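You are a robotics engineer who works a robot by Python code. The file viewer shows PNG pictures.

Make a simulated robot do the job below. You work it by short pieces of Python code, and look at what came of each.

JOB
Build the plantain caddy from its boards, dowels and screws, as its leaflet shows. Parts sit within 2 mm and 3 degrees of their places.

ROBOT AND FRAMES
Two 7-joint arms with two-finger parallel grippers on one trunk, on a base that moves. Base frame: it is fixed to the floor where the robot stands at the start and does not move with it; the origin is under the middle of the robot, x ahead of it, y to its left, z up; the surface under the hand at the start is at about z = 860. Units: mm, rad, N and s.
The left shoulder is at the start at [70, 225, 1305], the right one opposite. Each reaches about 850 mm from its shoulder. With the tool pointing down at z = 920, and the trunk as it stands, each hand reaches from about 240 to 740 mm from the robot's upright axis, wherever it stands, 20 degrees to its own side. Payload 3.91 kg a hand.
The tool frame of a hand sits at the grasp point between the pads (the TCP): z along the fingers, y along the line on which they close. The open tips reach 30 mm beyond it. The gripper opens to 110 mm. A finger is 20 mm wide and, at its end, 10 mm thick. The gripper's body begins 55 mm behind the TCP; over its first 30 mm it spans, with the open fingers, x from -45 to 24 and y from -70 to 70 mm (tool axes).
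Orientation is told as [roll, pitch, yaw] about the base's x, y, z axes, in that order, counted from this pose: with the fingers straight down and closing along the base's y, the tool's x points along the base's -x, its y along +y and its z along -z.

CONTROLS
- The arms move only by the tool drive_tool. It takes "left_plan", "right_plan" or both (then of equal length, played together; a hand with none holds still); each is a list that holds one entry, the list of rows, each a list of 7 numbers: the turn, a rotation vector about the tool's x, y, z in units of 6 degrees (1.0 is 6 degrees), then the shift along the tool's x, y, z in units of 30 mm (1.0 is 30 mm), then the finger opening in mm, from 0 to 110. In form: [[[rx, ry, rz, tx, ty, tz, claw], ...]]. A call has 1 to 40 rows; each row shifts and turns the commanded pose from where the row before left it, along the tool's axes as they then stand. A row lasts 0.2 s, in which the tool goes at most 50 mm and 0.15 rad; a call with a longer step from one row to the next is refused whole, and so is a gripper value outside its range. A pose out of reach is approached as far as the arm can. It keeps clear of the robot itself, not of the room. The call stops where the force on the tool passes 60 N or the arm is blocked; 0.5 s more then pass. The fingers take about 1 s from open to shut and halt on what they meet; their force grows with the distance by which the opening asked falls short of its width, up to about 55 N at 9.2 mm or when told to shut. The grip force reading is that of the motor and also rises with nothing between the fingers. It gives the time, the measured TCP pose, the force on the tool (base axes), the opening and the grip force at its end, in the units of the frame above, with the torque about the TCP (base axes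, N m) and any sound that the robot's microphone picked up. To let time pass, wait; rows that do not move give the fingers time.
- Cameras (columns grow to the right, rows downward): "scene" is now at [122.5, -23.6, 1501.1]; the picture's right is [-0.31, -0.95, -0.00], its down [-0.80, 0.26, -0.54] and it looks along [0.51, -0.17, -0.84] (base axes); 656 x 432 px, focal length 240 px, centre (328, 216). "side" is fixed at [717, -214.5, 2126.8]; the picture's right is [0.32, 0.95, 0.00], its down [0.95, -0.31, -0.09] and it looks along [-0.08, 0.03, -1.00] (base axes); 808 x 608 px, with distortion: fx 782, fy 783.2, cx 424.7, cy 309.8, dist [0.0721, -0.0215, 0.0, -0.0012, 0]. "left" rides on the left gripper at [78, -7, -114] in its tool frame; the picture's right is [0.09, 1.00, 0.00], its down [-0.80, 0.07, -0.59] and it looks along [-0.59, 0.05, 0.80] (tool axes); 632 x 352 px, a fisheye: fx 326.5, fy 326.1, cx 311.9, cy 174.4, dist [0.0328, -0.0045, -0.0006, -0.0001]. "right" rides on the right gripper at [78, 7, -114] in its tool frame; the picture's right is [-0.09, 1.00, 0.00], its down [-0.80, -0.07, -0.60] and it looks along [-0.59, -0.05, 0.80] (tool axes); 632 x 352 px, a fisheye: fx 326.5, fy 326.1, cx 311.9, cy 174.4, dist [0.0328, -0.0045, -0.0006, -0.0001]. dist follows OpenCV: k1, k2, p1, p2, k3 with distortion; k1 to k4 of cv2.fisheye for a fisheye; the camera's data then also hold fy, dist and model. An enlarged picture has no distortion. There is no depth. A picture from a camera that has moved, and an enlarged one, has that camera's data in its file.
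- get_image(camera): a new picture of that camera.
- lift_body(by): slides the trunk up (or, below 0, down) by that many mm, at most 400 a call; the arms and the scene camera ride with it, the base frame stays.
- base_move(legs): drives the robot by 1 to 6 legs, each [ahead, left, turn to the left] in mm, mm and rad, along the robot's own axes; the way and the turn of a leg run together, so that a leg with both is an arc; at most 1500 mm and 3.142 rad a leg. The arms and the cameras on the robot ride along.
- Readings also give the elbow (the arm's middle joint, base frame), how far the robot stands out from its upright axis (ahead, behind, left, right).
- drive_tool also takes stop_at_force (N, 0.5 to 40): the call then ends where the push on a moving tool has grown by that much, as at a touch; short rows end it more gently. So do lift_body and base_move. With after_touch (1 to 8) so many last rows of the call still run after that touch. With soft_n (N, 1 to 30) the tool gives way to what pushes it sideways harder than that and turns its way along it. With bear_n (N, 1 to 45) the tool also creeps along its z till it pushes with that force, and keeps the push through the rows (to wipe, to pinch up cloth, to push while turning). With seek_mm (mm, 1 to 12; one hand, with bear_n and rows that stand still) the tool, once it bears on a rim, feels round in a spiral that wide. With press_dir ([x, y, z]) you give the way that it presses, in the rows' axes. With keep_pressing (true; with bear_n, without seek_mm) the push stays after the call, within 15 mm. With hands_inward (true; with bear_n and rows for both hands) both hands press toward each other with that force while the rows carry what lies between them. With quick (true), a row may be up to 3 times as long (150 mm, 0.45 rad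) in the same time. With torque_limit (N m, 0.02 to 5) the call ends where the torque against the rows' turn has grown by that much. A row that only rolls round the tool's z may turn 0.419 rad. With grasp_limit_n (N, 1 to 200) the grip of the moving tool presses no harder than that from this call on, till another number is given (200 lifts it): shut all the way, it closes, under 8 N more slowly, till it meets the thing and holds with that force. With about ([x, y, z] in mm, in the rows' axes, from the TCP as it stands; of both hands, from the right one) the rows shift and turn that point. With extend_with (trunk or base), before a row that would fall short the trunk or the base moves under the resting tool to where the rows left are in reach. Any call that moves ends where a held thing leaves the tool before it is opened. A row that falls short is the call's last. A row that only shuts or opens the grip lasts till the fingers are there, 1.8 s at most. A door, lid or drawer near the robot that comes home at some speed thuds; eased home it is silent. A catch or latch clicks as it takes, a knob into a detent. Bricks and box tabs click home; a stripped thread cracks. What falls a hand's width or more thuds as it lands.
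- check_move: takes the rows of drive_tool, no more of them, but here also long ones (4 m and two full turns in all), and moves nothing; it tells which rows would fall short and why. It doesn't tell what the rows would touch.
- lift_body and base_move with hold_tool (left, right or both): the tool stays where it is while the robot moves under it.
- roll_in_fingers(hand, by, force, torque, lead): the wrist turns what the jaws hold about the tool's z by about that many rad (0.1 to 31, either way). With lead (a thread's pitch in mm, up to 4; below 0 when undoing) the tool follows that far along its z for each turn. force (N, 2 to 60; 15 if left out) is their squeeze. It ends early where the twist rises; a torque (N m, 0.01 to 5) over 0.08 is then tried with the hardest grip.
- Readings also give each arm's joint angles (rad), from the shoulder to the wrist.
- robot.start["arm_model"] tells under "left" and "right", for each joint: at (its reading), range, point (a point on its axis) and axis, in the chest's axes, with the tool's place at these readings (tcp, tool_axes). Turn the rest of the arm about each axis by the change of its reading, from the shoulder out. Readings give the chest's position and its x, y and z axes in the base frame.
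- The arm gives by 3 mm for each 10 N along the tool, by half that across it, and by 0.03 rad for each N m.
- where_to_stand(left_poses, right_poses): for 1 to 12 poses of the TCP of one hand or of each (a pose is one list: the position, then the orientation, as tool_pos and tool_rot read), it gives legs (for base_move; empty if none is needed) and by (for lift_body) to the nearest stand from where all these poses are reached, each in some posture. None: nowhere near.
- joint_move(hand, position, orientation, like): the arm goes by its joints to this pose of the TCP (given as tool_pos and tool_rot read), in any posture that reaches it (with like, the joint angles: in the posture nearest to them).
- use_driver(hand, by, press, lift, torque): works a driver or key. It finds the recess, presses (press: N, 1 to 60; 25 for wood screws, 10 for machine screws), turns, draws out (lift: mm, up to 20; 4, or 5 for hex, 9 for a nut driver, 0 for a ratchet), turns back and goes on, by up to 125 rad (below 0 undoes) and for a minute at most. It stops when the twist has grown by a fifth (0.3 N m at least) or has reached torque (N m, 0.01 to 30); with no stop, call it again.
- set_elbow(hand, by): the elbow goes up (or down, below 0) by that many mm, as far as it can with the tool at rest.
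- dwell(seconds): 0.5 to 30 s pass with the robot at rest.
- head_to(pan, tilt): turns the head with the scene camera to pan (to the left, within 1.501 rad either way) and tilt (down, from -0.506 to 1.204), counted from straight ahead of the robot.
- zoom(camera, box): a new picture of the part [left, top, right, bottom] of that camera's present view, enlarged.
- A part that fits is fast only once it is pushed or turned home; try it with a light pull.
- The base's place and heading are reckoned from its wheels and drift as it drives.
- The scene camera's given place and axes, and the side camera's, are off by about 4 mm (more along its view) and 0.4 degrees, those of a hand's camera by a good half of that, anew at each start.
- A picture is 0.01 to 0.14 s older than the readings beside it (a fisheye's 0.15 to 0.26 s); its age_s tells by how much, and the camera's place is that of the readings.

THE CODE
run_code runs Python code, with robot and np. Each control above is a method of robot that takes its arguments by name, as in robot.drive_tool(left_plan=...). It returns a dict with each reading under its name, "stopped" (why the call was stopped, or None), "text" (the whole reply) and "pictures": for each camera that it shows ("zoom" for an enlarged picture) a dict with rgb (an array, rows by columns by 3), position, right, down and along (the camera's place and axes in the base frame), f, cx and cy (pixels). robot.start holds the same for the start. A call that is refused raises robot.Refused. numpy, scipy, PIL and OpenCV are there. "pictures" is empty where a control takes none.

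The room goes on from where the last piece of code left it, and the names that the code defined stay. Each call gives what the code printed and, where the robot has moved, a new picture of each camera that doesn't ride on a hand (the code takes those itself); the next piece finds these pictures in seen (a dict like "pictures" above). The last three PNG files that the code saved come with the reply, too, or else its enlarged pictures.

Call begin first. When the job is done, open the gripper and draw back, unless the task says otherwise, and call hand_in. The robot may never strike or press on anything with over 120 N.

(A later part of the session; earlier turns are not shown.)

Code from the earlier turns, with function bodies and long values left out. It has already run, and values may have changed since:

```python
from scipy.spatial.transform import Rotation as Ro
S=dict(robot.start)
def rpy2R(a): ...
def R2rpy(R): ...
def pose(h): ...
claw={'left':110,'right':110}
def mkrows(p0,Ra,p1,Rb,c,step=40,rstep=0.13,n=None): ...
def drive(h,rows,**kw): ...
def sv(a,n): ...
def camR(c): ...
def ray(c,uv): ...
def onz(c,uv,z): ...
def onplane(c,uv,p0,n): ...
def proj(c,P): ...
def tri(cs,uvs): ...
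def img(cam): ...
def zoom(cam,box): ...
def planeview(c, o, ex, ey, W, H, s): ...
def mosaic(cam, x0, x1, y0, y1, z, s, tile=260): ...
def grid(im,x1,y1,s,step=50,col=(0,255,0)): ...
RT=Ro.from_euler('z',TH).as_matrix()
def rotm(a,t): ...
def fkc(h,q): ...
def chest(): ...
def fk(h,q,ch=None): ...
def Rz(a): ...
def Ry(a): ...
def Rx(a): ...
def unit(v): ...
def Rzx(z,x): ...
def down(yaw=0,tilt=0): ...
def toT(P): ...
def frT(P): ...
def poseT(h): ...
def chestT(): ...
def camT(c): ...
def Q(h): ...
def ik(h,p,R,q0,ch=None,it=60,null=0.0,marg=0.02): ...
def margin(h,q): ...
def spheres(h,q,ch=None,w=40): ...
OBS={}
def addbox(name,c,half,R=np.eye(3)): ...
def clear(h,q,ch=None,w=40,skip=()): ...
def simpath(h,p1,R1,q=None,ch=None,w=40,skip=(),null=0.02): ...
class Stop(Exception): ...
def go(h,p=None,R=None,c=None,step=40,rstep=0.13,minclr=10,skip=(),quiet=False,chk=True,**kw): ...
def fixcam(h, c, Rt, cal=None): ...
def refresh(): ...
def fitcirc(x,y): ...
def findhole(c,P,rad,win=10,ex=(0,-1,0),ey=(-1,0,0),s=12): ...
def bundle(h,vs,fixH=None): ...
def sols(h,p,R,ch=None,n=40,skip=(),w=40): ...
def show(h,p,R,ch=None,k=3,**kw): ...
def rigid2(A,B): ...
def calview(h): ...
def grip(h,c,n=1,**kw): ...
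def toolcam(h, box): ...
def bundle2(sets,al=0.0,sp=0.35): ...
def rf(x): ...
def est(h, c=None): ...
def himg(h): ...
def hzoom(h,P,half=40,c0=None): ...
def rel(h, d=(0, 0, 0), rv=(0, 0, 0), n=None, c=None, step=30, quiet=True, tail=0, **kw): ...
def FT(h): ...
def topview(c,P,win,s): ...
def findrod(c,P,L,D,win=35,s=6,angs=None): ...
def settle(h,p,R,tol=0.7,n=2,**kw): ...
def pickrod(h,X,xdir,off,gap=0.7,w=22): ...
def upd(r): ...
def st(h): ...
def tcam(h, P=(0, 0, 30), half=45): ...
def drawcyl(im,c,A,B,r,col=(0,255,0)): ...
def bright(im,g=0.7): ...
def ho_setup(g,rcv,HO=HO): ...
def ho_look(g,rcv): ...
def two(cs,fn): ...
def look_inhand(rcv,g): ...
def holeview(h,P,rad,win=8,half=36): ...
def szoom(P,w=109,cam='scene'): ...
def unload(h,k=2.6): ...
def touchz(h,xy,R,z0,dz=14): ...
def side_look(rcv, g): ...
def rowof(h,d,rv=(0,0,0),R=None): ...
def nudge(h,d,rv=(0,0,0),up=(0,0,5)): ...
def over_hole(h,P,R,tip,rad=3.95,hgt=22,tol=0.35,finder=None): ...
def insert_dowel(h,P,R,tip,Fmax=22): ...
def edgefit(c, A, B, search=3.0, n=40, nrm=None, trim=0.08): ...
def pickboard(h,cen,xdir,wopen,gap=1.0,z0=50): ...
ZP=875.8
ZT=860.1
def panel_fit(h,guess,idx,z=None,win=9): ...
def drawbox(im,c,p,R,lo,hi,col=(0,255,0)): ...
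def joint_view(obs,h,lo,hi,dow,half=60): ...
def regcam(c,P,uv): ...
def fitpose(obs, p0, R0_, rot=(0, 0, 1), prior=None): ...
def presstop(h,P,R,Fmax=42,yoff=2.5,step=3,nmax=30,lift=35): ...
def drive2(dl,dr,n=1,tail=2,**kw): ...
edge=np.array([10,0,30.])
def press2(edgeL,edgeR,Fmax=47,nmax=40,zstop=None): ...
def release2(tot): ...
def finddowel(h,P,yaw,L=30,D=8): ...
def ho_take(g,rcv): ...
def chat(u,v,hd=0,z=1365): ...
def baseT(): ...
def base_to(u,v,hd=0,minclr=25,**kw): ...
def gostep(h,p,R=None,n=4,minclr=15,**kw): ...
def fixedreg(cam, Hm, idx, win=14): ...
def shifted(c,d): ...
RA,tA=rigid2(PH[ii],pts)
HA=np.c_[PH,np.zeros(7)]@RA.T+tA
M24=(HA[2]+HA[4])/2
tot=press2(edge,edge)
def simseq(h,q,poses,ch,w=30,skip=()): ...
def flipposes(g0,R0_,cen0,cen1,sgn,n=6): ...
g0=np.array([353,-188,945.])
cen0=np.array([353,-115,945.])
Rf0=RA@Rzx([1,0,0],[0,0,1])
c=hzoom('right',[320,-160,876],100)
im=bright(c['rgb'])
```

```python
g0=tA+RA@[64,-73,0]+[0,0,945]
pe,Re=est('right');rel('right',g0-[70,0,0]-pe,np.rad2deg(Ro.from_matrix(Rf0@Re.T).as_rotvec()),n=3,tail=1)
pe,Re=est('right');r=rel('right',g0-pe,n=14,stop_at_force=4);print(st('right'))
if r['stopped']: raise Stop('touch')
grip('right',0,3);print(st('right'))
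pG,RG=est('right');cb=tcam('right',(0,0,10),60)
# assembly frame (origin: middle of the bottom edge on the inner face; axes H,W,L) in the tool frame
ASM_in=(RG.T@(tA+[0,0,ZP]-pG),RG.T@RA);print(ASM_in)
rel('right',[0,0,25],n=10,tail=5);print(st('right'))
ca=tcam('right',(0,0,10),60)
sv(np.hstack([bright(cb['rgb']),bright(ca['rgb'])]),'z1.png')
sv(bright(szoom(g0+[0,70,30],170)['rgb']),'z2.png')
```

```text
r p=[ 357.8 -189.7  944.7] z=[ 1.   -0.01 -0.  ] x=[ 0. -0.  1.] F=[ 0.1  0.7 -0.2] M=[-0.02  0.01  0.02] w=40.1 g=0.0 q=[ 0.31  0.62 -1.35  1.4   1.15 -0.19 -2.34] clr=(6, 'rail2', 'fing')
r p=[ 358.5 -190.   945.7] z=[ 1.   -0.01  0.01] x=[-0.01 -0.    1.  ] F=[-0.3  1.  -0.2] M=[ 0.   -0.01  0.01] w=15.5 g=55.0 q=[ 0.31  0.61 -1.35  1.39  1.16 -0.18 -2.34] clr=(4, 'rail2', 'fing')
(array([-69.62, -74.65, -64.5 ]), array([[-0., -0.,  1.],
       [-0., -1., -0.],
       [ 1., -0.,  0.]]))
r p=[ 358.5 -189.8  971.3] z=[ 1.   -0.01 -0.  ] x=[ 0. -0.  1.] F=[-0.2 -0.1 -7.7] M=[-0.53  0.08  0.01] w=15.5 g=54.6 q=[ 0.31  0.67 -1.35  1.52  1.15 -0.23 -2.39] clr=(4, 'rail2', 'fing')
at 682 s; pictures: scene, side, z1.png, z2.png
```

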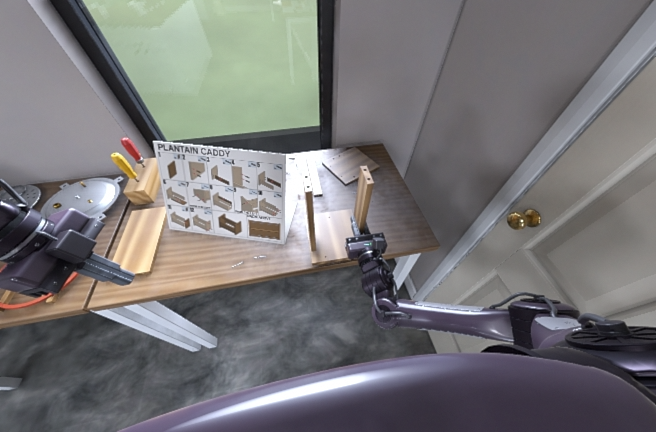

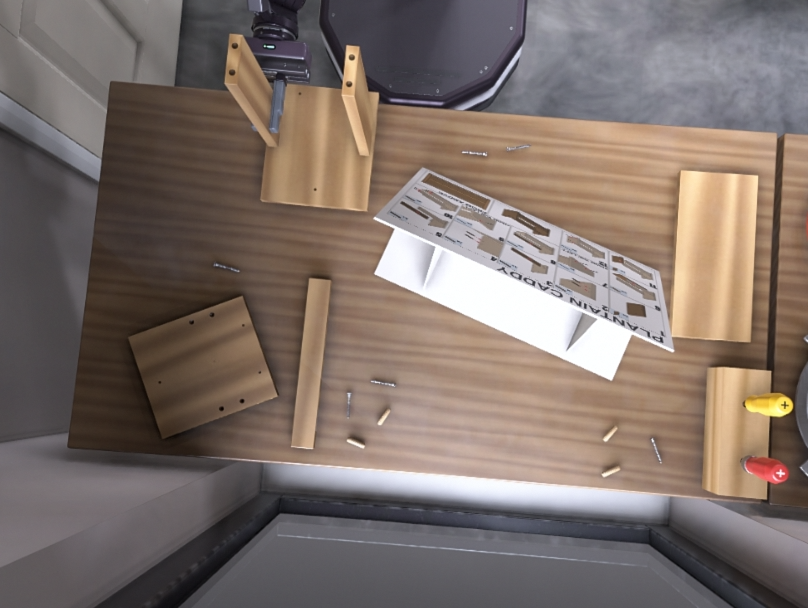

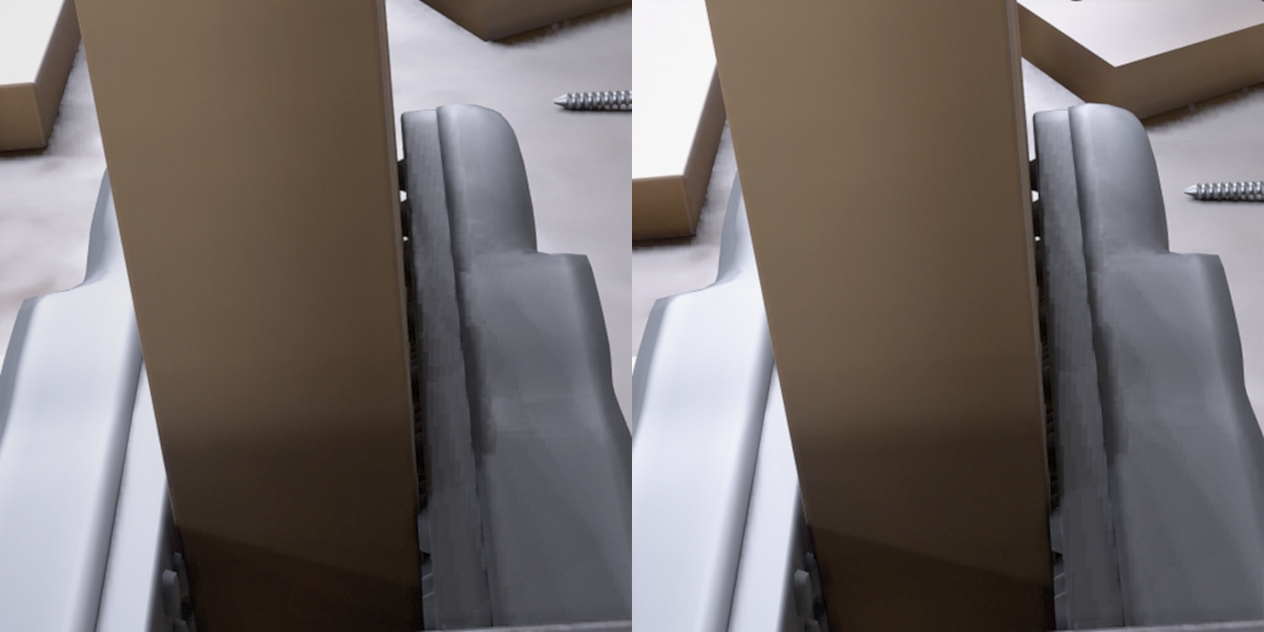

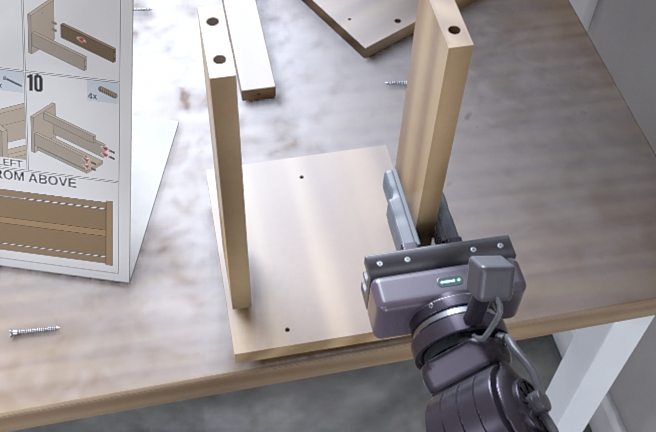

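```python
for k in('rail1','rail2'): OBS.pop(k,None)
cen_t=np.array([0,-74.0,0])
c1=np.array([362,-165,1115.])
go('right',c1-Rf0@cen_t,Rf0,step=15)
def arc(h,cen,axis,deg,per=4.0,extra=(0,0,0)):
    p,R=poseT(h);n=int(np.ceil(abs(deg)/per));rows=[];axis=unit(axis);cen=np.array(cen,float)
    pp,RR=p,R
    for k in range(1,n+1):
        Rr=Ro.from_rotvec(axis*np.deg2rad(deg)*k/n).as_matrix();p1=cen+Rr@(p-cen)+np.array(extra)*k/n;R1=Rr@R
        rows+=mkrows(pp,RR,p1,R1,claw[h],n=1);pp,RR=p1,R1
    return rows
for k in range(2):
    rows=arc('right',c1,[1,0,0],90);t=robot.check_move(right_plan=[rows])['text']
    if 'every row' not in t: raise Stop(t)
    r=drive('right',rows+[rowof('right',(0,0,0))]*3);print(st('right'))
    c=tcam('right',(0,0,10),60)
    if k==0: ca=c;sv(szoom(c1,330)['rgb'],'z2.png')
    if r['stopped']: raise Stop(r['stopped'])
sv(np.hstack([bright(ca['rgb']),bright(c['rgb'])]),'z1.png')
```

```text
r p=[ 361.1 -239.7 1114.7] z=[ 1.   -0.01  0.01] x=[-0.01 -0.    1.  ] F=[ 0.2 -0.3 -7.1] M=[-0.54  0.09  0.02] w=15.5 g=54.8 q=[ 0.4   1.06 -1.26  2.01  1.05 -0.45 -2.44] clr=(107, 'wall', 'upper')
r p=[ 362.3 -165.5 1039.9] z=[ 1.   -0.01 -0.02] x=[-0.01 -1.   -0.  ] F=[ 0.1  0.2 -7.5] M=[-0.02  0.11 -0.04] w=15.5 g=55.1 q=[ 0.23  0.69 -1.14  1.79  1.04 -0.3  -1.06] clr=(110, 'table', 'body')
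r p=[ 363.8  -88.  1115. ] z=[ 1.    0.02 -0.  ] x=[-0. -0. -1.] F=[-0.   0.4 -7.4] M=[ 0.51  0.11 -0.01] w=15.5 g=54.9 q=[ 0.09  0.41 -0.9   1.94  0.91 -0.32  0.12] clr=(145, 'leaf', 'fing')
at 695 s; pictures: scene, side, z2.png, z1.png
```

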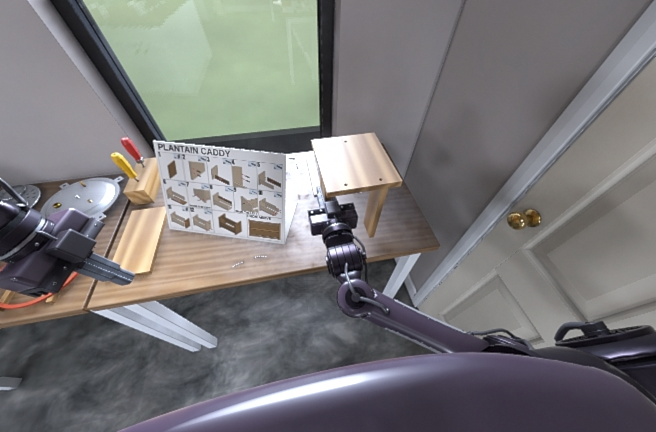

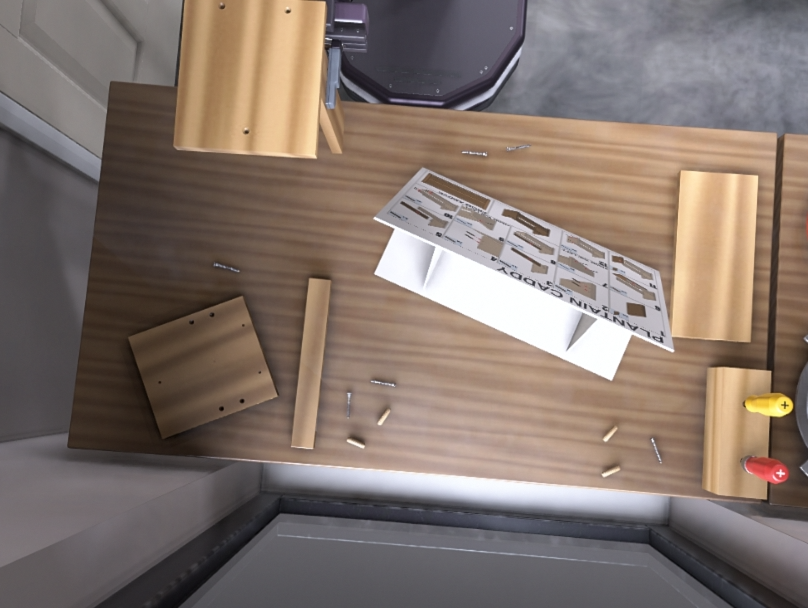

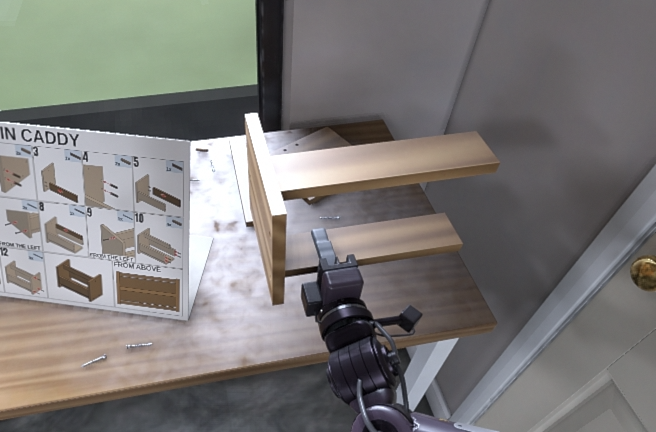

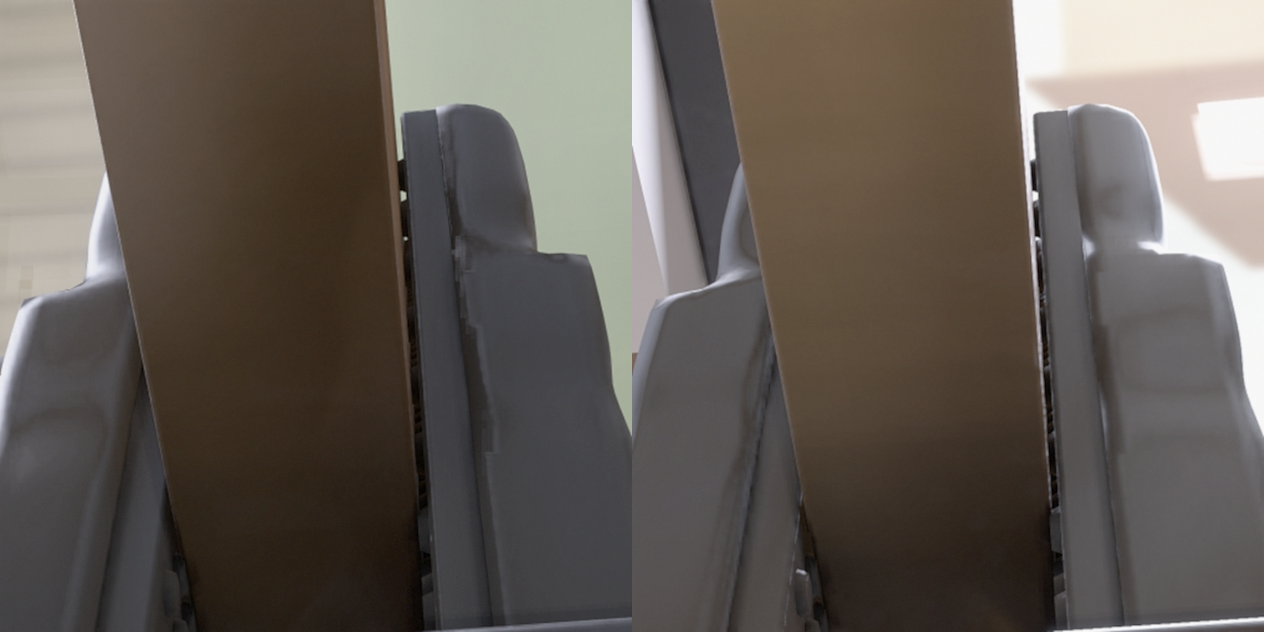

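```python
O1=np.array([355,-140,ZT+268.]);RF=Rz(-20)@np.diag([1,-1,-1.])   # axes H,W,L of the turned piece
Rt=RF@ASM_in[1].T;pt=O1-Rt@ASM_in[0];print(pt,Rt)
go('right',pt+[0,0,30],Rt,step=10,rstep=0.05)
for i in range(2):
    pe,Re=est('right');rv=np.rad2deg(Ro.from_matrix(Rt@Re.T).as_rotvec());print(rv)
    rel('right',pt+[0,0,20-8*i]-pe,rv,n=3,tail=2)
r=rel('right',[0,0,-20],n=30,stop_at_force=3)
for i in range(8):
    rel('right',[0,0,-0.5],tail=3);F=FT('right');M=np.array(S['right_moment'])@RT;pe,Re=est('right')
    print(pe-pt,F,M,np.rad2deg(Ro.from_matrix(Rt@Re.T).as_rotvec()))
    if F[2]>-0.8: break
sv(bright(szoom(O1+[60,0,-200],150)['rgb']),'z1.png')
```

```text
[ 440.86  -91.48 1058.44] [[-0.    0.34  0.94]
 [ 0.    0.94 -0.34]
 [-1.    0.   -0.  ]]
r p=[ 439.8  -90.5 1088.4] z=[ 0.94 -0.34 -0.  ] x=[ 0.    0.01 -1.  ] F=[-0.3 -1.2 -8.2] M=[ 0.56 -0.09 -0.02] w=15.5 g=54.6 q=[ 0.29  0.01 -0.83  1.42  1.16 -0.22  0.06] clr=(85, 'leaf', 'fing')
[-0.22  0.29  0.08]
[ 0.05 -0.1   0.17]
[-0.08 -0.95  1.32] [ 0.31  0.74 -5.65] [ 0.42 -0.07  0.01] [ 0.33 -0.34 -0.31]
[-0.23 -1.02  0.99] [ 1.59  1.12 -3.01] [ 0.42 -0.09  0.01] [ 0.34 -0.26 -0.34]
[-0.23 -1.02  0.99] [ 1.51  1.35 -1.03] [ 0.41 -0.13  0.04] [ 0.34 -0.26 -0.34]
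[-0.23 -1.03  0.99] [1.11 1.68 1.84] [ 0.41 -0.07  0.03] [ 0.33 -0.26 -0.34]
at 708 s; pictures: scene, side, z1.png
```

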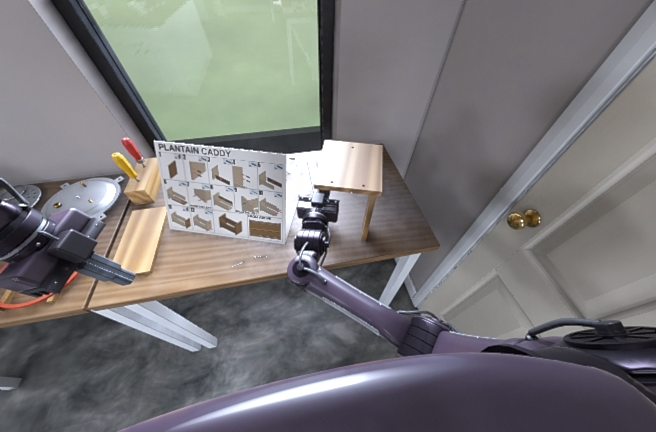

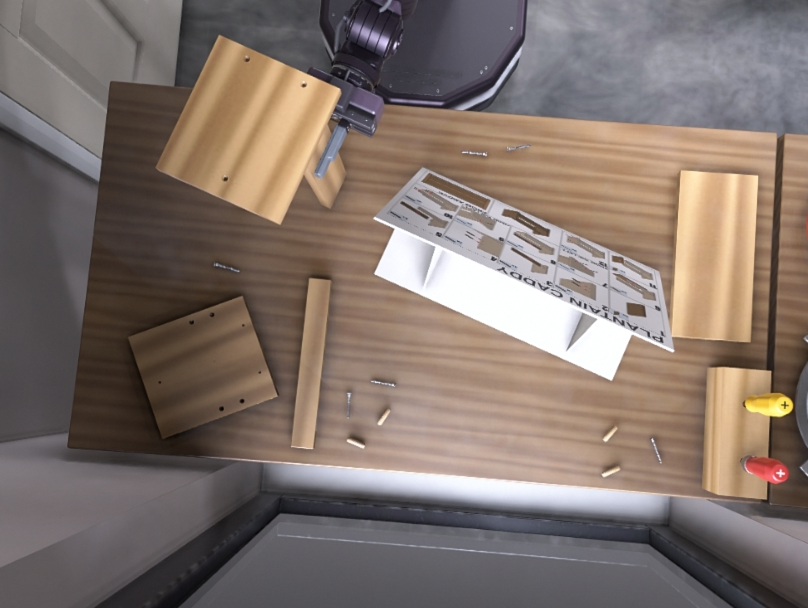

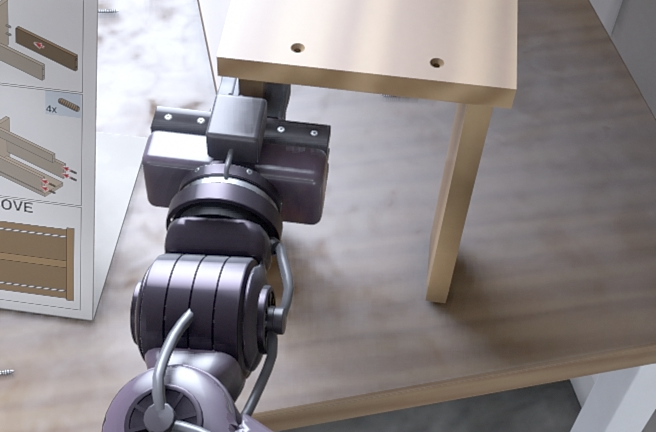

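```python
def relax(h,n=6,Fz=0.0,tolF=1.0,tolM=0.09):
    for i in range(n):
        F=FT(h)-[0,0,Fz];M=np.array(S[h+'_moment'])@RT
        if np.linalg.norm(F)<tolF and np.linalg.norm(M)<tolM: break
        rel(h,F*0.11,np.rad2deg(M*0.02),n=1,tail=3)
    print('relaxed',FT(h),np.array(S[h+'_moment'])@RT)
relax('right',8)
grip('right',19);grip('right',24);grip('right',36)
rel('right',-RF[:,0]*130,n=10)
go('right',[280,-150,1090],Rzx([0.9,0.3,-0.3],[0,0,-1]))
z=szoom(O1+[80,-30,16],200,'side');sv(z['rgb'],'z1.png');cS=z
z=szoom(O1+[60,0,-120],200);sv(z['rgb'],'z2.png')
```

```text
relaxed [-0.11 -0.09 -1.13] [ 0.04 -0.    0.04]
r p=[ 280.1 -148.3 1091.9] z=[ 0.9   0.31 -0.3 ] x=[-0.29 -0.09 -0.95] F=[ 0.4 -0.3 -0.7] M=[ 0.02 -0.01  0.04] w=35.7 g=0.0 q=[-0.31  0.93 -0.5   2.32  0.33 -0.47  0.58] clr=(126, 'wall', 'upper')
at 722 s; pictures: scene, side, z1.png, z2.png
```

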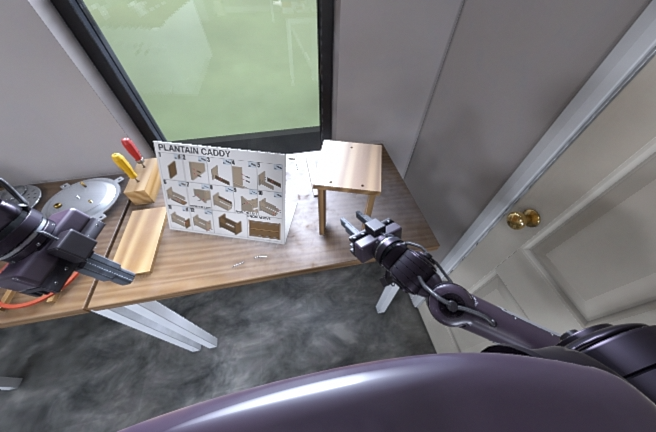

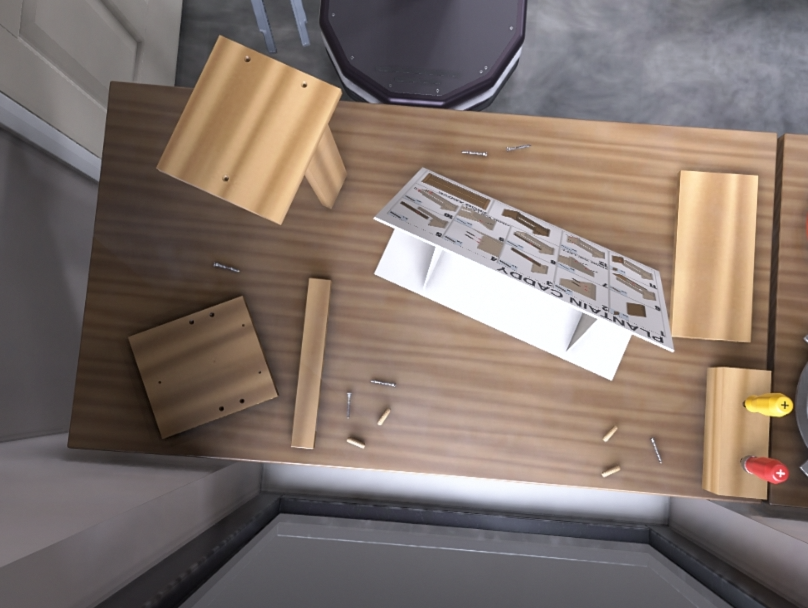

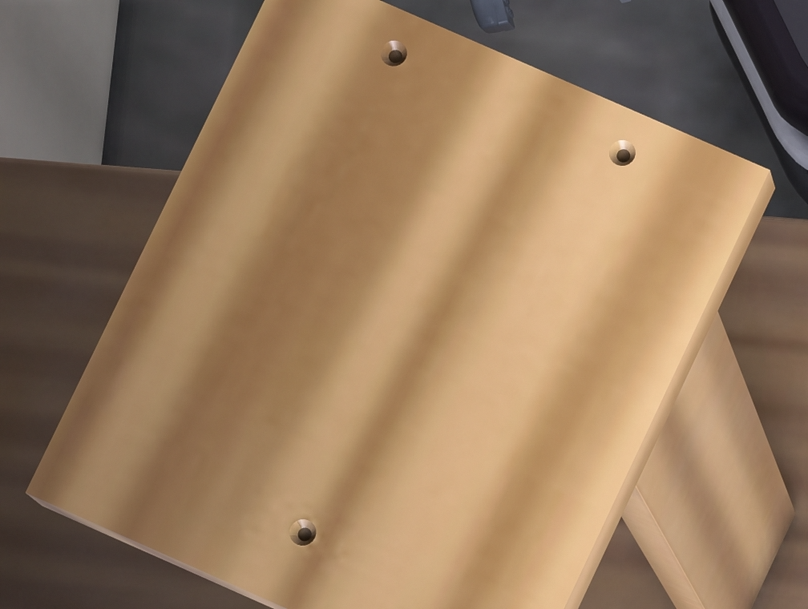

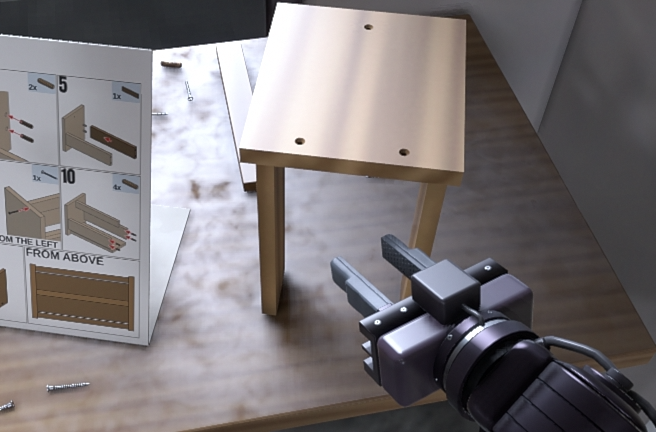

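```python
def setasm(O,R,lo=(0,-86,-16),hi=(190,86,268)):
    lo=np.array(lo,float);hi=np.array(hi,float);addbox('asm',O+R@((lo+hi)/2),(hi-lo)/2,R)
setasm(O1,RF)
def B(p):
    u,v,hd=baseT();return Rz(hd)@np.array(p,float)+[u,v,0]
def park(h,z=1290):
    sg=1 if h=='left' else -1;hd=baseT()[2]
    go(h,B([400,sg*240,z]),down(hd-sg*100,15))
go('right',[230,-200,1200],down(70,45),quiet=True)
park('right');park('left')
base_to(50,290,0)
go('left',[600,520,1150],down(-60,0),c=70)
go('left',[600,525,1020],down(-5,0))
c=hzoom('left',[640,530,876],130);sv(c['rgb'],'z1.png');cR1=c
```

```text
r p=[ 219.1 -238.1 1290.3] z=[-0.04  0.25 -0.97] x=[ 0.17 -0.95 -0.25] F=[-0.5  0.6 -0.1] M=[ 0.02 -0.03  0.02] w=35.7 g=0.0 q=[-0.04  2.55  0.18  2.11 -0.65  1.    1.02] clr=(146, 'asm', 'fing')
l p=[ 220.1  238.7 1289.5] z=[-0.05 -0.25 -0.97] x=[ 0.17  0.95 -0.26] F=[-0.3  0.8  0.3] M=[ 0.01 -0.01  0.  ] w=0.0 g=42.1 q=[ 2.66  0.99 -2.27  2.02 -1.39  0.79  0.78] clr=(339, 'asm', 'fing')
base [ 47.6 297.2  -0.2] (119, 'asm', 'fing', 'right') None
l p=[ 603.1  519.7 1148.9] z=[-0.  0. -1.] x=[-0.5   0.87  0.  ] F=[ 1.1  0.6 -0.4] M=[0.   0.   0.01] w=70.2 g=0.1 q=[ 2.11  0.53 -2.28  1.5  -1.19  0.49  1.41] clr=(82, 'drivers', 'fing')
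l p=[ 599.8  526.2 1020. ] z=[ 0.01 -0.   -1.  ] x=[-1.    0.08 -0.01] F=[ 0.2 -0.3  0.7] M=[ 0.02 -0.02  0.  ] w=70.2 g=0.0 q=[ 1.73  0.59 -2.11  1.41 -1.14  0.2   2.31] clr=(46, 'drivers', 'blk')
at 736 s; pictures: scene, side, z1.png
```

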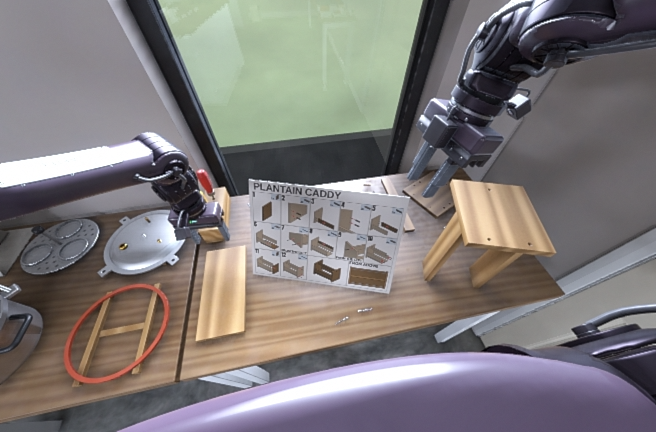

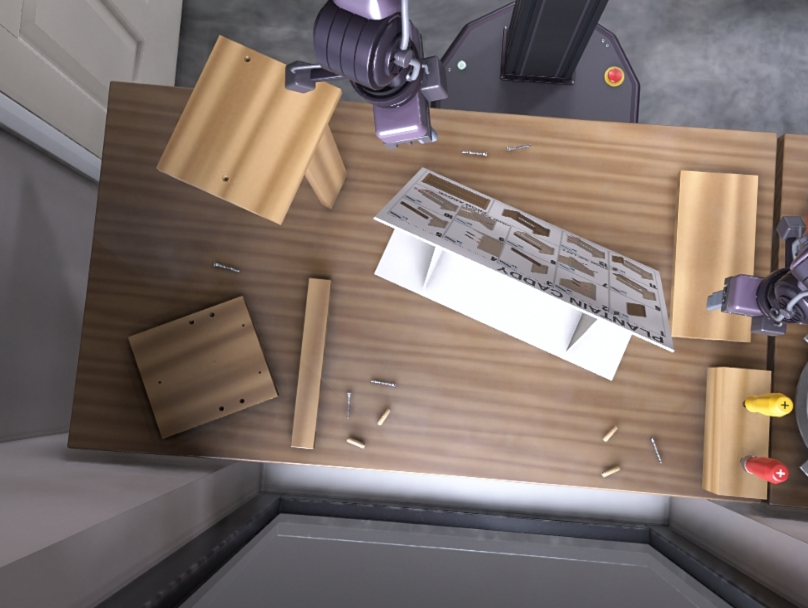

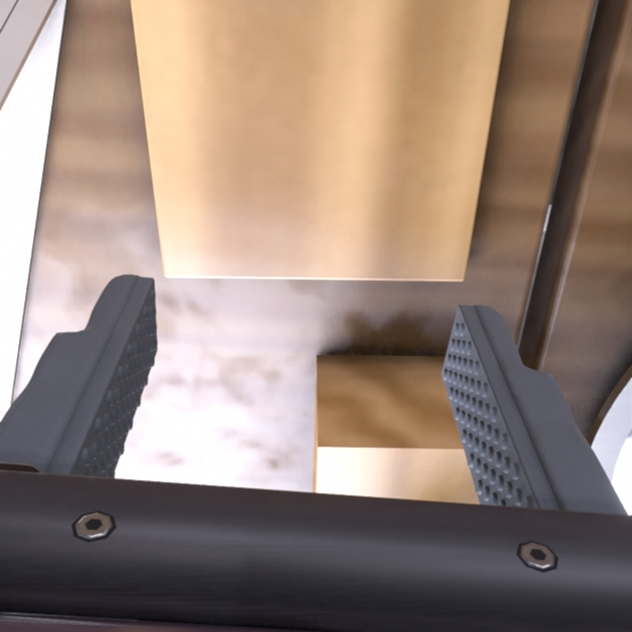

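```python
A,Bb,Cc,D=onz(cR1,[(165,277),(464,280),(131,0),(511,0)],ZP);print(A,Bb,Cc,D,np.linalg.norm(A-Bb))
blk=onz(cR1,(317,355),ZT);print('block',blk,onplane(cR1,(317,446),blk,[1,0,0]))
dl=unit(unit(A-Cc)+unit(Bb-D));far=(A+Bb)/2;print(far,dl)
cs=szoom([780,560,1000],80);sv(cs['rgb'],'z1.png');cd=szoom([780,560,1000],130,'side');sv(cd['rgb'],'z2.png')
```

```text
[638.68 468.76 875.8 ] [638.61 592.03 875.8 ] [541.84 468.68 875.8 ] [540.53 592.7  875.8 ] 123.2722161509401
block [684.38 532.46 860.1 ] [684.38 531.7  929.26]
[638.64 530.4  875.8 ] [ 1. -0.  0.]
at 736 s; pictures: z1.png, z2.png
```

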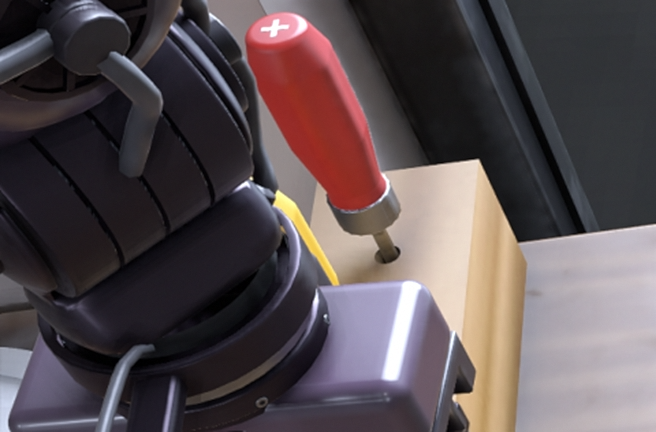

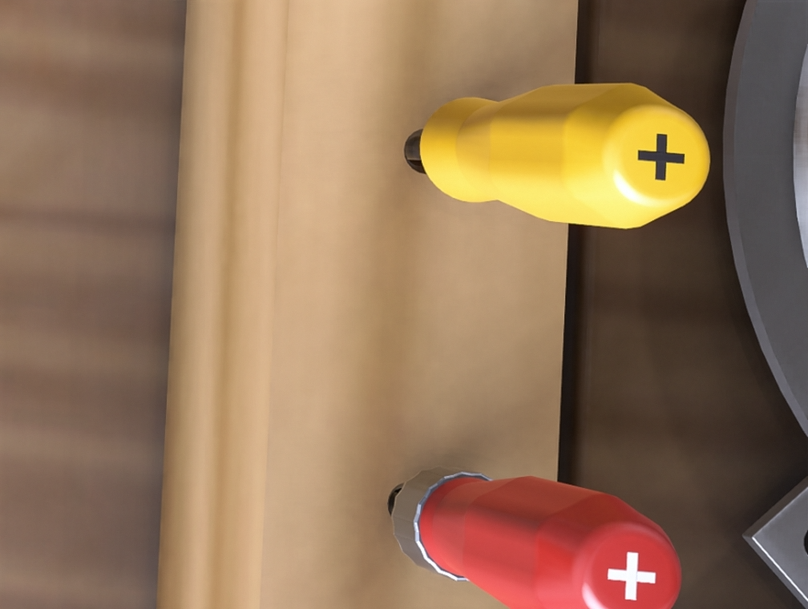

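```python
OBS.pop('drivers');addbox('block',[784,572,895],[100,40,35]);addbox('yellow',[734,572,990],[16,16,62]);addbox('red',[834,572,990],[16,16,62])
Rp=down(0,8)
go('left',[652,530.4,960],Rp,c=70,minclr=5)
settle('left',[651,530.4,925],Rp)
r=rel('left',[0,0,-31],n=16,stop_at_force=3);print(st('left'))
if r['stopped']: raise Stop('touch')
r=rel('left',[-140,0,0],n=28,stop_at_force=12);print(st('left'))
rel('left',[8,0,0]);rel('left',[0,0,70],n=3)
go('left',[420,530,1060],down(-40,0))
sv(szoom([330,530,876],260,'side')['rgb'],'z1.png')
```

```text
l p=[652.2 530.  960.7] z=[ 0.13  0.   -0.99] x=[-0.99  0.01 -0.13] F=[-1.1 -0.6  1. ] M=[-0.03 -0.01 -0.02] w=70.2 g=0.0 q=[ 1.6   0.5  -2.15  1.19 -0.95  0.13  2.33] clr=(26, 'block', 'fing')
l p=[649.5 531.3 893.7] z=[ 0.13 -0.   -0.99] x=[-0.99 -0.   -0.13] F=[ 0.4 -0.2  0. ] M=[-0.04  0.01  0.04] w=70.2 g=0.1 q=[ 1.45  0.44 -2.15  1.04 -0.85  0.11  2.29] clr=(25, 'block', 'fing')
l p=[508.2 531.4 895.9] z=[ 0.14  0.   -0.99] x=[-0.99 -0.   -0.14] F=[0.9 0.2 0. ] M=[-0.02 -0.04 -0.01] w=70.2 g=0.0 q=[ 1.45  0.79 -2.12  1.69 -0.85 -0.26  2.42] clr=(68, 'leaf', 'fing')
l p=[ 417.9  533.1 1059.4] z=[ 0. -0. -1.] x=[-0.76  0.65 -0.  ] F=[-0.1  0.9  0.2] M=[ 0.   -0.01  0.  ] w=70.2 g=0.1 q=[ 1.87  1.04 -2.07  2.2  -1.29 -0.02  2.  ] clr=(213, 'leaf', 'fing')
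at 752 s; pictures: scene, side, z1.png
```

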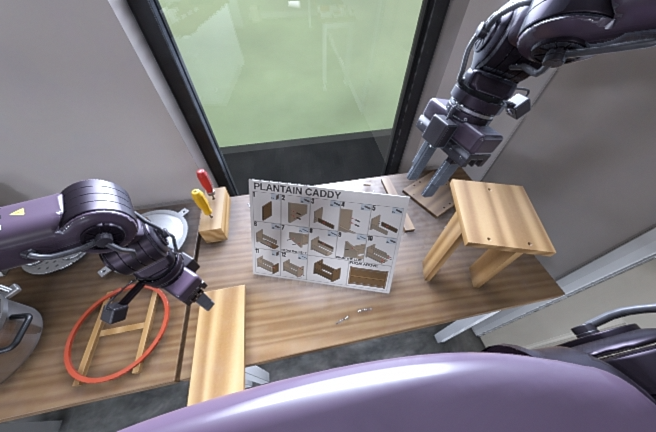

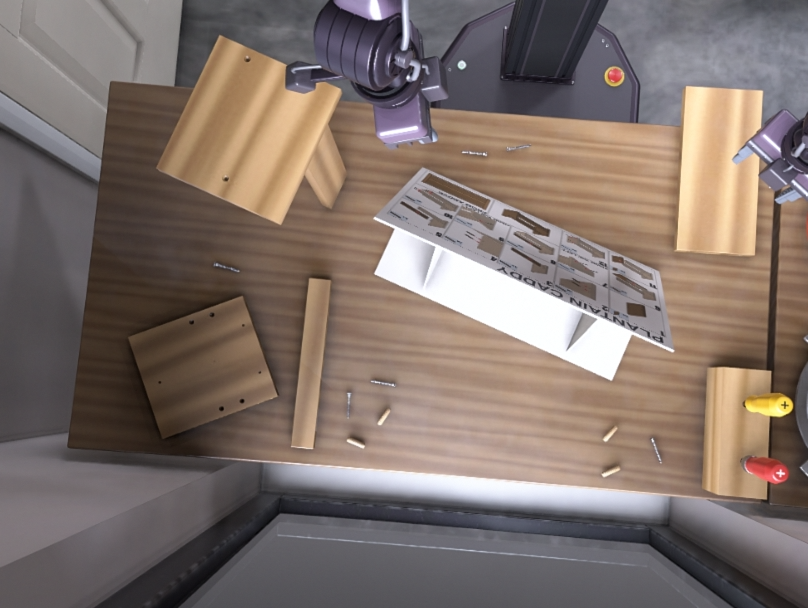

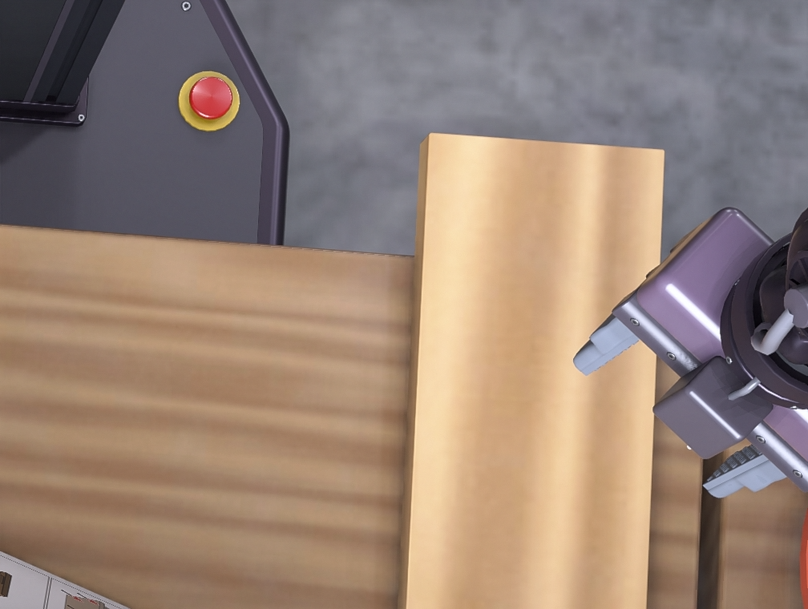

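```python
addbox('board',[368,531,868],[134,62,8])
go('left',[440,520,1150],down(-80,10),quiet=True)
base_to(-300,290,0)
def jmove(h,p,R,like):
    pb=frT(p);rot=R2rpy(RT@R)
    r=upd(robot.joint_move(hand=h,position=[float(x) for x in pb],orientation=[float(x) for x in rot],like=[float(x) for x in like]));print(st(h))
    if r['stopped']: raise Stop(r['stopped'])
Rb=Rzx([1,0,0],[0,1,0])
s=show('left',[170,531,868],Rb,k=4,n=25);s=show('left',[250,531,868],Rb,k=4,n=25)
pr_=B([400,-220,1180]);s=show('right',pr_,down(90,40),k=4,n=25)
print(st('right'),st('left'))
sv(img('right')['rgb'][::8,::8],'r.png')
```

```text
base [-306.8  292.2    0.3] (164, 'leaf', 'fing', 'right') None
left [170, 531, 868] z [1. 0. 0.] x [0. 1. 0.]
     0.77 [-0.21  0.38 -0.57  1.3   0.7   0.4  -1.02] (37, 'board', 'fing') elb [-282.  617. 1078.]
     0.58 [-0.32  0.18 -0.22  1.36  0.31  0.51 -1.32] (37, 'board', 'fing') elb [-312.  566. 1071.]
     0.31 [ 0.1   0.57 -1.21  1.18  1.16  0.08 -0.65] (37, 'board', 'fing') elb [-207.  662. 1097.]
left [250, 531, 868] z [1. 0. 0.] x [0. 1. 0.]
     0.74 [ 0.05  0.34 -0.66  1.08  0.69  0.35 -0.93] (7, 'board', 'fing') elb [-210.  605. 1072.]
     0.53 [ 0.19  0.43 -1.02  1.    0.94  0.17 -0.68] (7, 'board', 'fing') elb [-177.  627. 1086.]
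     0.43 [-0.09  0.03  0.01  1.16 -0.    0.5  -1.54] (7, 'board', 'fing') elb [-246.  525. 1058.]
     0.33 [ 0.38  0.48 -1.46  0.91  1.14 -0.09 -0.43] (7, 'board', 'fing') elb [-136.  638. 1104.]
right [  94.5    74.43 1180.  ] z [ 0.    0.64 -0.77] x [-0.   -0.77 -0.64]
     0.4 [-0.36  1.97  0.25  2.12 -0.67  0.72  0.99] (244, 'asm', 'body') elb [-180. -208. 1465.]
     0.25 [ 1.4   1.4  -1.27  2.06 -1.22  0.57  0.81] (244, 'asm', 'body') elb [-170. -225. 1354.]
     0.08 [ 2.46 -0.06  2.49  2.05  1.3   0.53  1.72] (244, 'asm', 'body') elb [ -39.   73. 1583.]
r p=[  90.7   47.1 1291.9] z=[-0.04  0.25 -0.97] x=[ 0.17 -0.95 -0.26] F=[ 0.6 -0.5 -0.8] M=[-0.01 -0.01 -0.01] w=35.7 g=0.0 q=[-0.03  2.55  0.19  2.1  -0.66  1.01  1.01] clr=(315, 'asm', 'fing') l p=[  85.7  510.7 1152. ] z=[ 0.04 -0.17 -0.98] x=[-0.17  0.97 -0.17] F=[0.1 0.4 0.8] M=[-0.    0.01  0.  ] w=70.2 g=0.1 q=[ 2.1   1.13 -1.97  2.21 -1.34  0.27  1.26] clr=(277, 'board', 'fing')
at 756 s; pictures: scene, side, r.png
```

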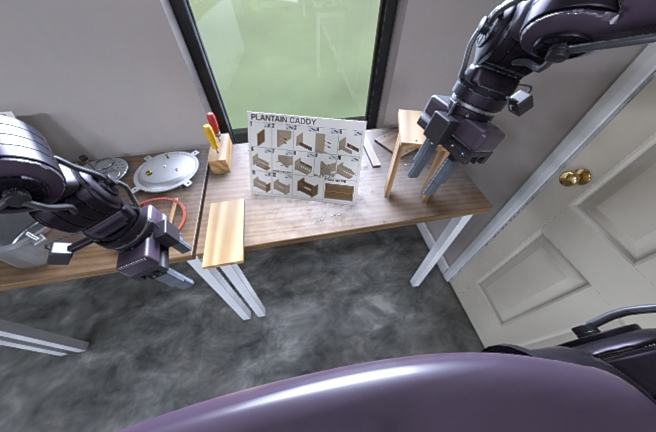

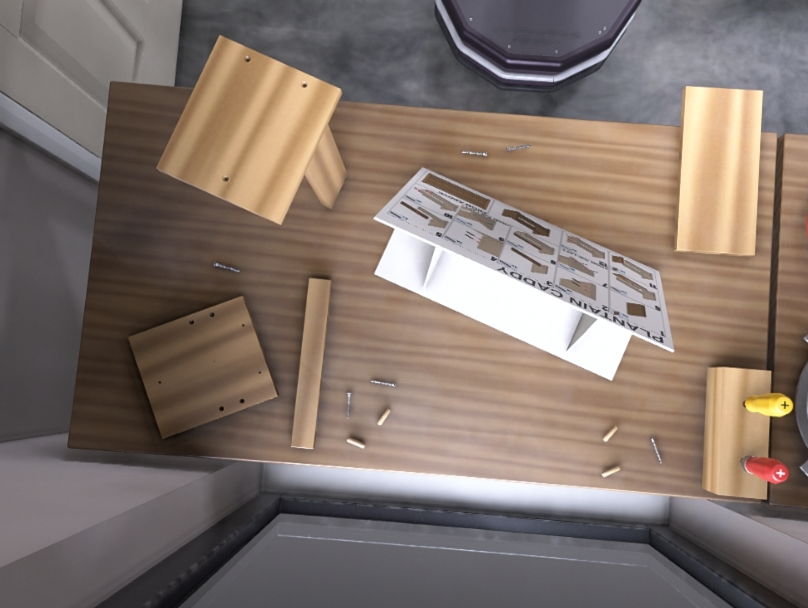

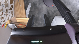

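```python
Rh=Rzx([0,1,0],[0,0,-1])
jmove('right',B([400,-200,1150]),Rzx([0,1,-0.4],[0,0,-1]),[1.3,1.3,-1.9,1.9,0,0.9,0.9])
gostep('left',[130,531,1000],Rzx([1,0,-1],[0,1,0]),3)
gostep('left',[150,531,868],Rb,3)
c=hzoom('left',[234,531,868],130);sv(bright(c['rgb']),'z1.png');cR1=c
```

```text
r p=[  94.7   95.3 1150. ] z=[-0.    0.93 -0.37] x=[-0.   -0.37 -0.93] F=[-0.6 -0.2  0.3] M=[ 0.04 -0.01  0.  ] w=35.7 g=0.1 q=[ 1.4   1.5  -1.7   2.   -0.56  0.87  0.8 ] clr=(225, 'asm', 'wrist')
l p=[ 131.6  531.5 1001. ] z=[ 0.71 -0.   -0.7 ] x=[-0.    1.   -0.01] F=[ 0.8 -0.3  0.7] M=[-0.    0.05  0.  ] w=70.2 g=0.0 q=[ 1.4   1.29 -2.22  2.25  0.04 -0.91  0.14] clr=(136, 'board', 'fing')
l p=[150.1 530.2 867.9] z=[1. 0. 0.] x=[-0.  1.  0.] F=[0.4 0.6 0.5] M=[0.02 0.02 0.01] w=70.2 g=0.1 q=[ 0.36  0.58 -1.81  1.07  1.47 -0.28 -0.45] clr=(59, 'board', 'fing')
at 768 s; pictures: scene, side, z1.png
```

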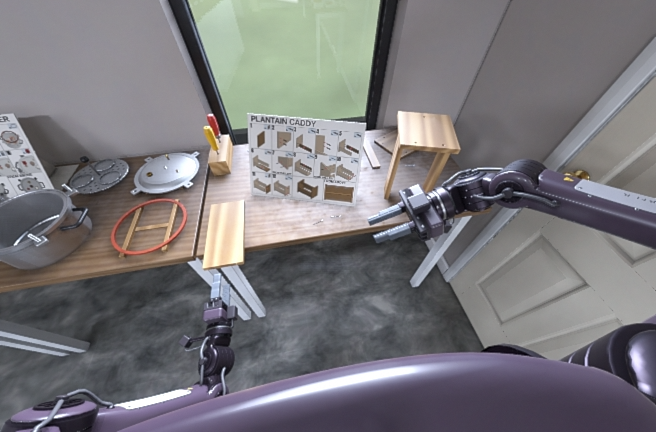

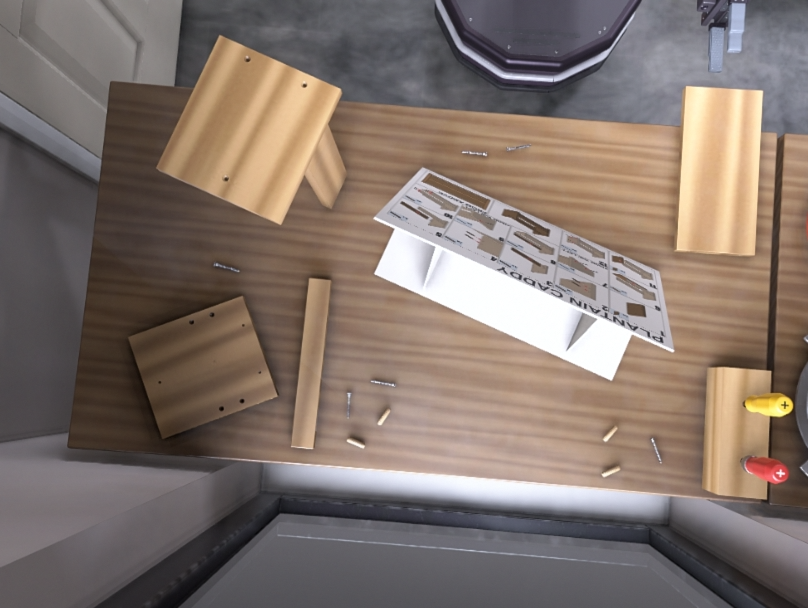

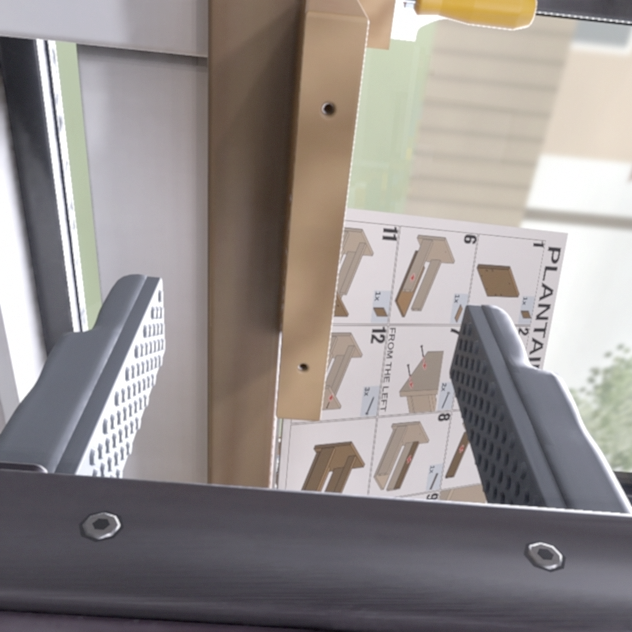

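```python
def onu(c,uv,u): return onplane(c,uv,[u,0,0],[1,0,0])
from scipy.optimize import brentq
ue=brentq(lambda u:np.linalg.norm(np.diff(onu(cR1,[(328,108.5),(303.5,367)],u),axis=0))-80,200,270)
hp=onu(cR1,[(328,108.5),(303.5,367)],ue);co=onu(cR1,[(304,11),(369,19),(277,418),(321,421)],ue);print(ue,hp,co,sep='\n')
c=hzoom('left',hp[0],20);im,m=planeview(c,hp[0]+[0,12,12],[0,-1,0],[0,0,-1],24,24,20);sv(bright(im),'z2.png')
BW=co[:2,1].mean()-co[2:,1].mean();print(BW)
```

```text
226.2611772460315
[[226.26 570.58 867.49]
 [226.26 490.58 867.94]]
[[226.26 591.95 859.25]
 [226.26 591.8  875.36]
 [226.26 468.82 860.46]
 [226.26 469.02 876.02]]
122.95754297681981
at 768 s; pictures: z2.png
```

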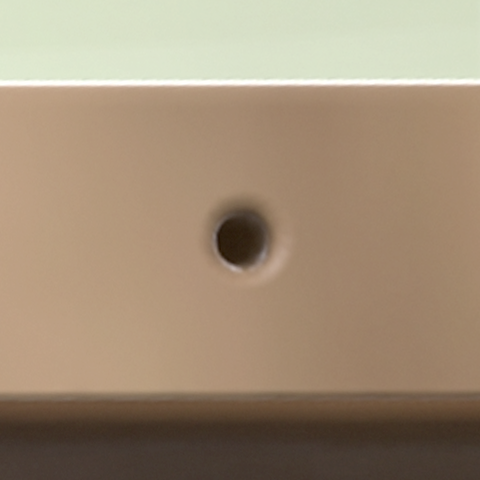

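```python
OBS.pop('board')
gB=np.array([ue+12,530.5,867.9]);grip('left',44)
pe,Re=est('left');rel('left',gB-[50,0,0]-pe,np.rad2deg(Ro.from_matrix(Rb@Re.T).as_rotvec()),n=3,tail=1)
pe,Re=est('left');r=rel('left',gB-pe,n=12,stop_at_force=4)
if r['stopped']: raise Stop('touch')
grip('left',0,3);print(st('left'));pG,RG=est('left')
Bend_l=RG.T@(np.array([ue,530.4,867.9])-pG);print(Bend_l)
rel('left',[0,0,40],n=8,tail=3);print(st('left'))
rel('left',[-60,0,90],n=6)
gostep('left',[90,480,1130],Rzx([1,0,-0.8],[0,1,0]),3,step=20)
gostep('left',B([400,110,1190]),down(-90,0),3,step=20)
sv(szoom(B([400,60,1100]),330)['rgb'],'z1.png')
```

```text
l p=[239.5 530.9 867.8] z=[ 1. -0.  0.] x=[0. 1. 0.] F=[ 0.1 -0.1  0.1] M=[-0.03 -0.04  0.02] w=15.5 g=54.9 q=[ 0.38  0.5  -1.54  0.93  1.2  -0.14 -0.41] clr=(115, 'table', 'body')
[ -0.5    0.48 -12.64]
l p=[237.9 531.7 907.7] z=[ 1. -0.  0.] x=[0. 1. 0.] F=[ 0.1  0.  -3.6] M=[-0.04  0.51  0.04] w=15.5 g=54.9 q=[ 0.41  0.63 -1.54  1.18  1.2  -0.2  -0.52] clr=(117, 'table', 'body')
Traceback (most recent call last):
  File "code77", line 11, in <module>
    gostep('left',[90,480,1130],Rzx([1,0,-0.8],[0,1,0]),3,step=20)
    ~~~~~~^^^^^^^^^^^^^^^^^^^^^^^^^^^^^^^^^^^^^^^^^^^^^^^^^^^^^^^^
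  File "code57", line 8, in gostep
    go(h,p0+(np.array(p)-p0)*s,R0_@Ro.from_rotvec(rv*s).as_matrix(),quiet=True,minclr=minclr,**kw)
    ~~^^^^^^^^^^^^^^^^^^^^^^^^^^^^^^^^^^^^^^^^^^^^^^^^^^^^^^^^^^^^^^^^^^^^^^^^^^^^^^^^^^^^^^^^^^^^
  File "code8", line 91, in go
    if 'every row is in reach' not in t: raise Stop(t)
                                         ^^^^^^^^^^^^^
Stop: left hand would fall short: row 2, 3 (row 2: joint 4 at its end (1 is at the shoulder); short by 12.0 mm and 0.052 rad; the last pose is in reach with the trunk moved by 50.0 mm; with extend_with the robot looks for a place from which the rows are in reach)
at 781 s; pictures: scene, side
```

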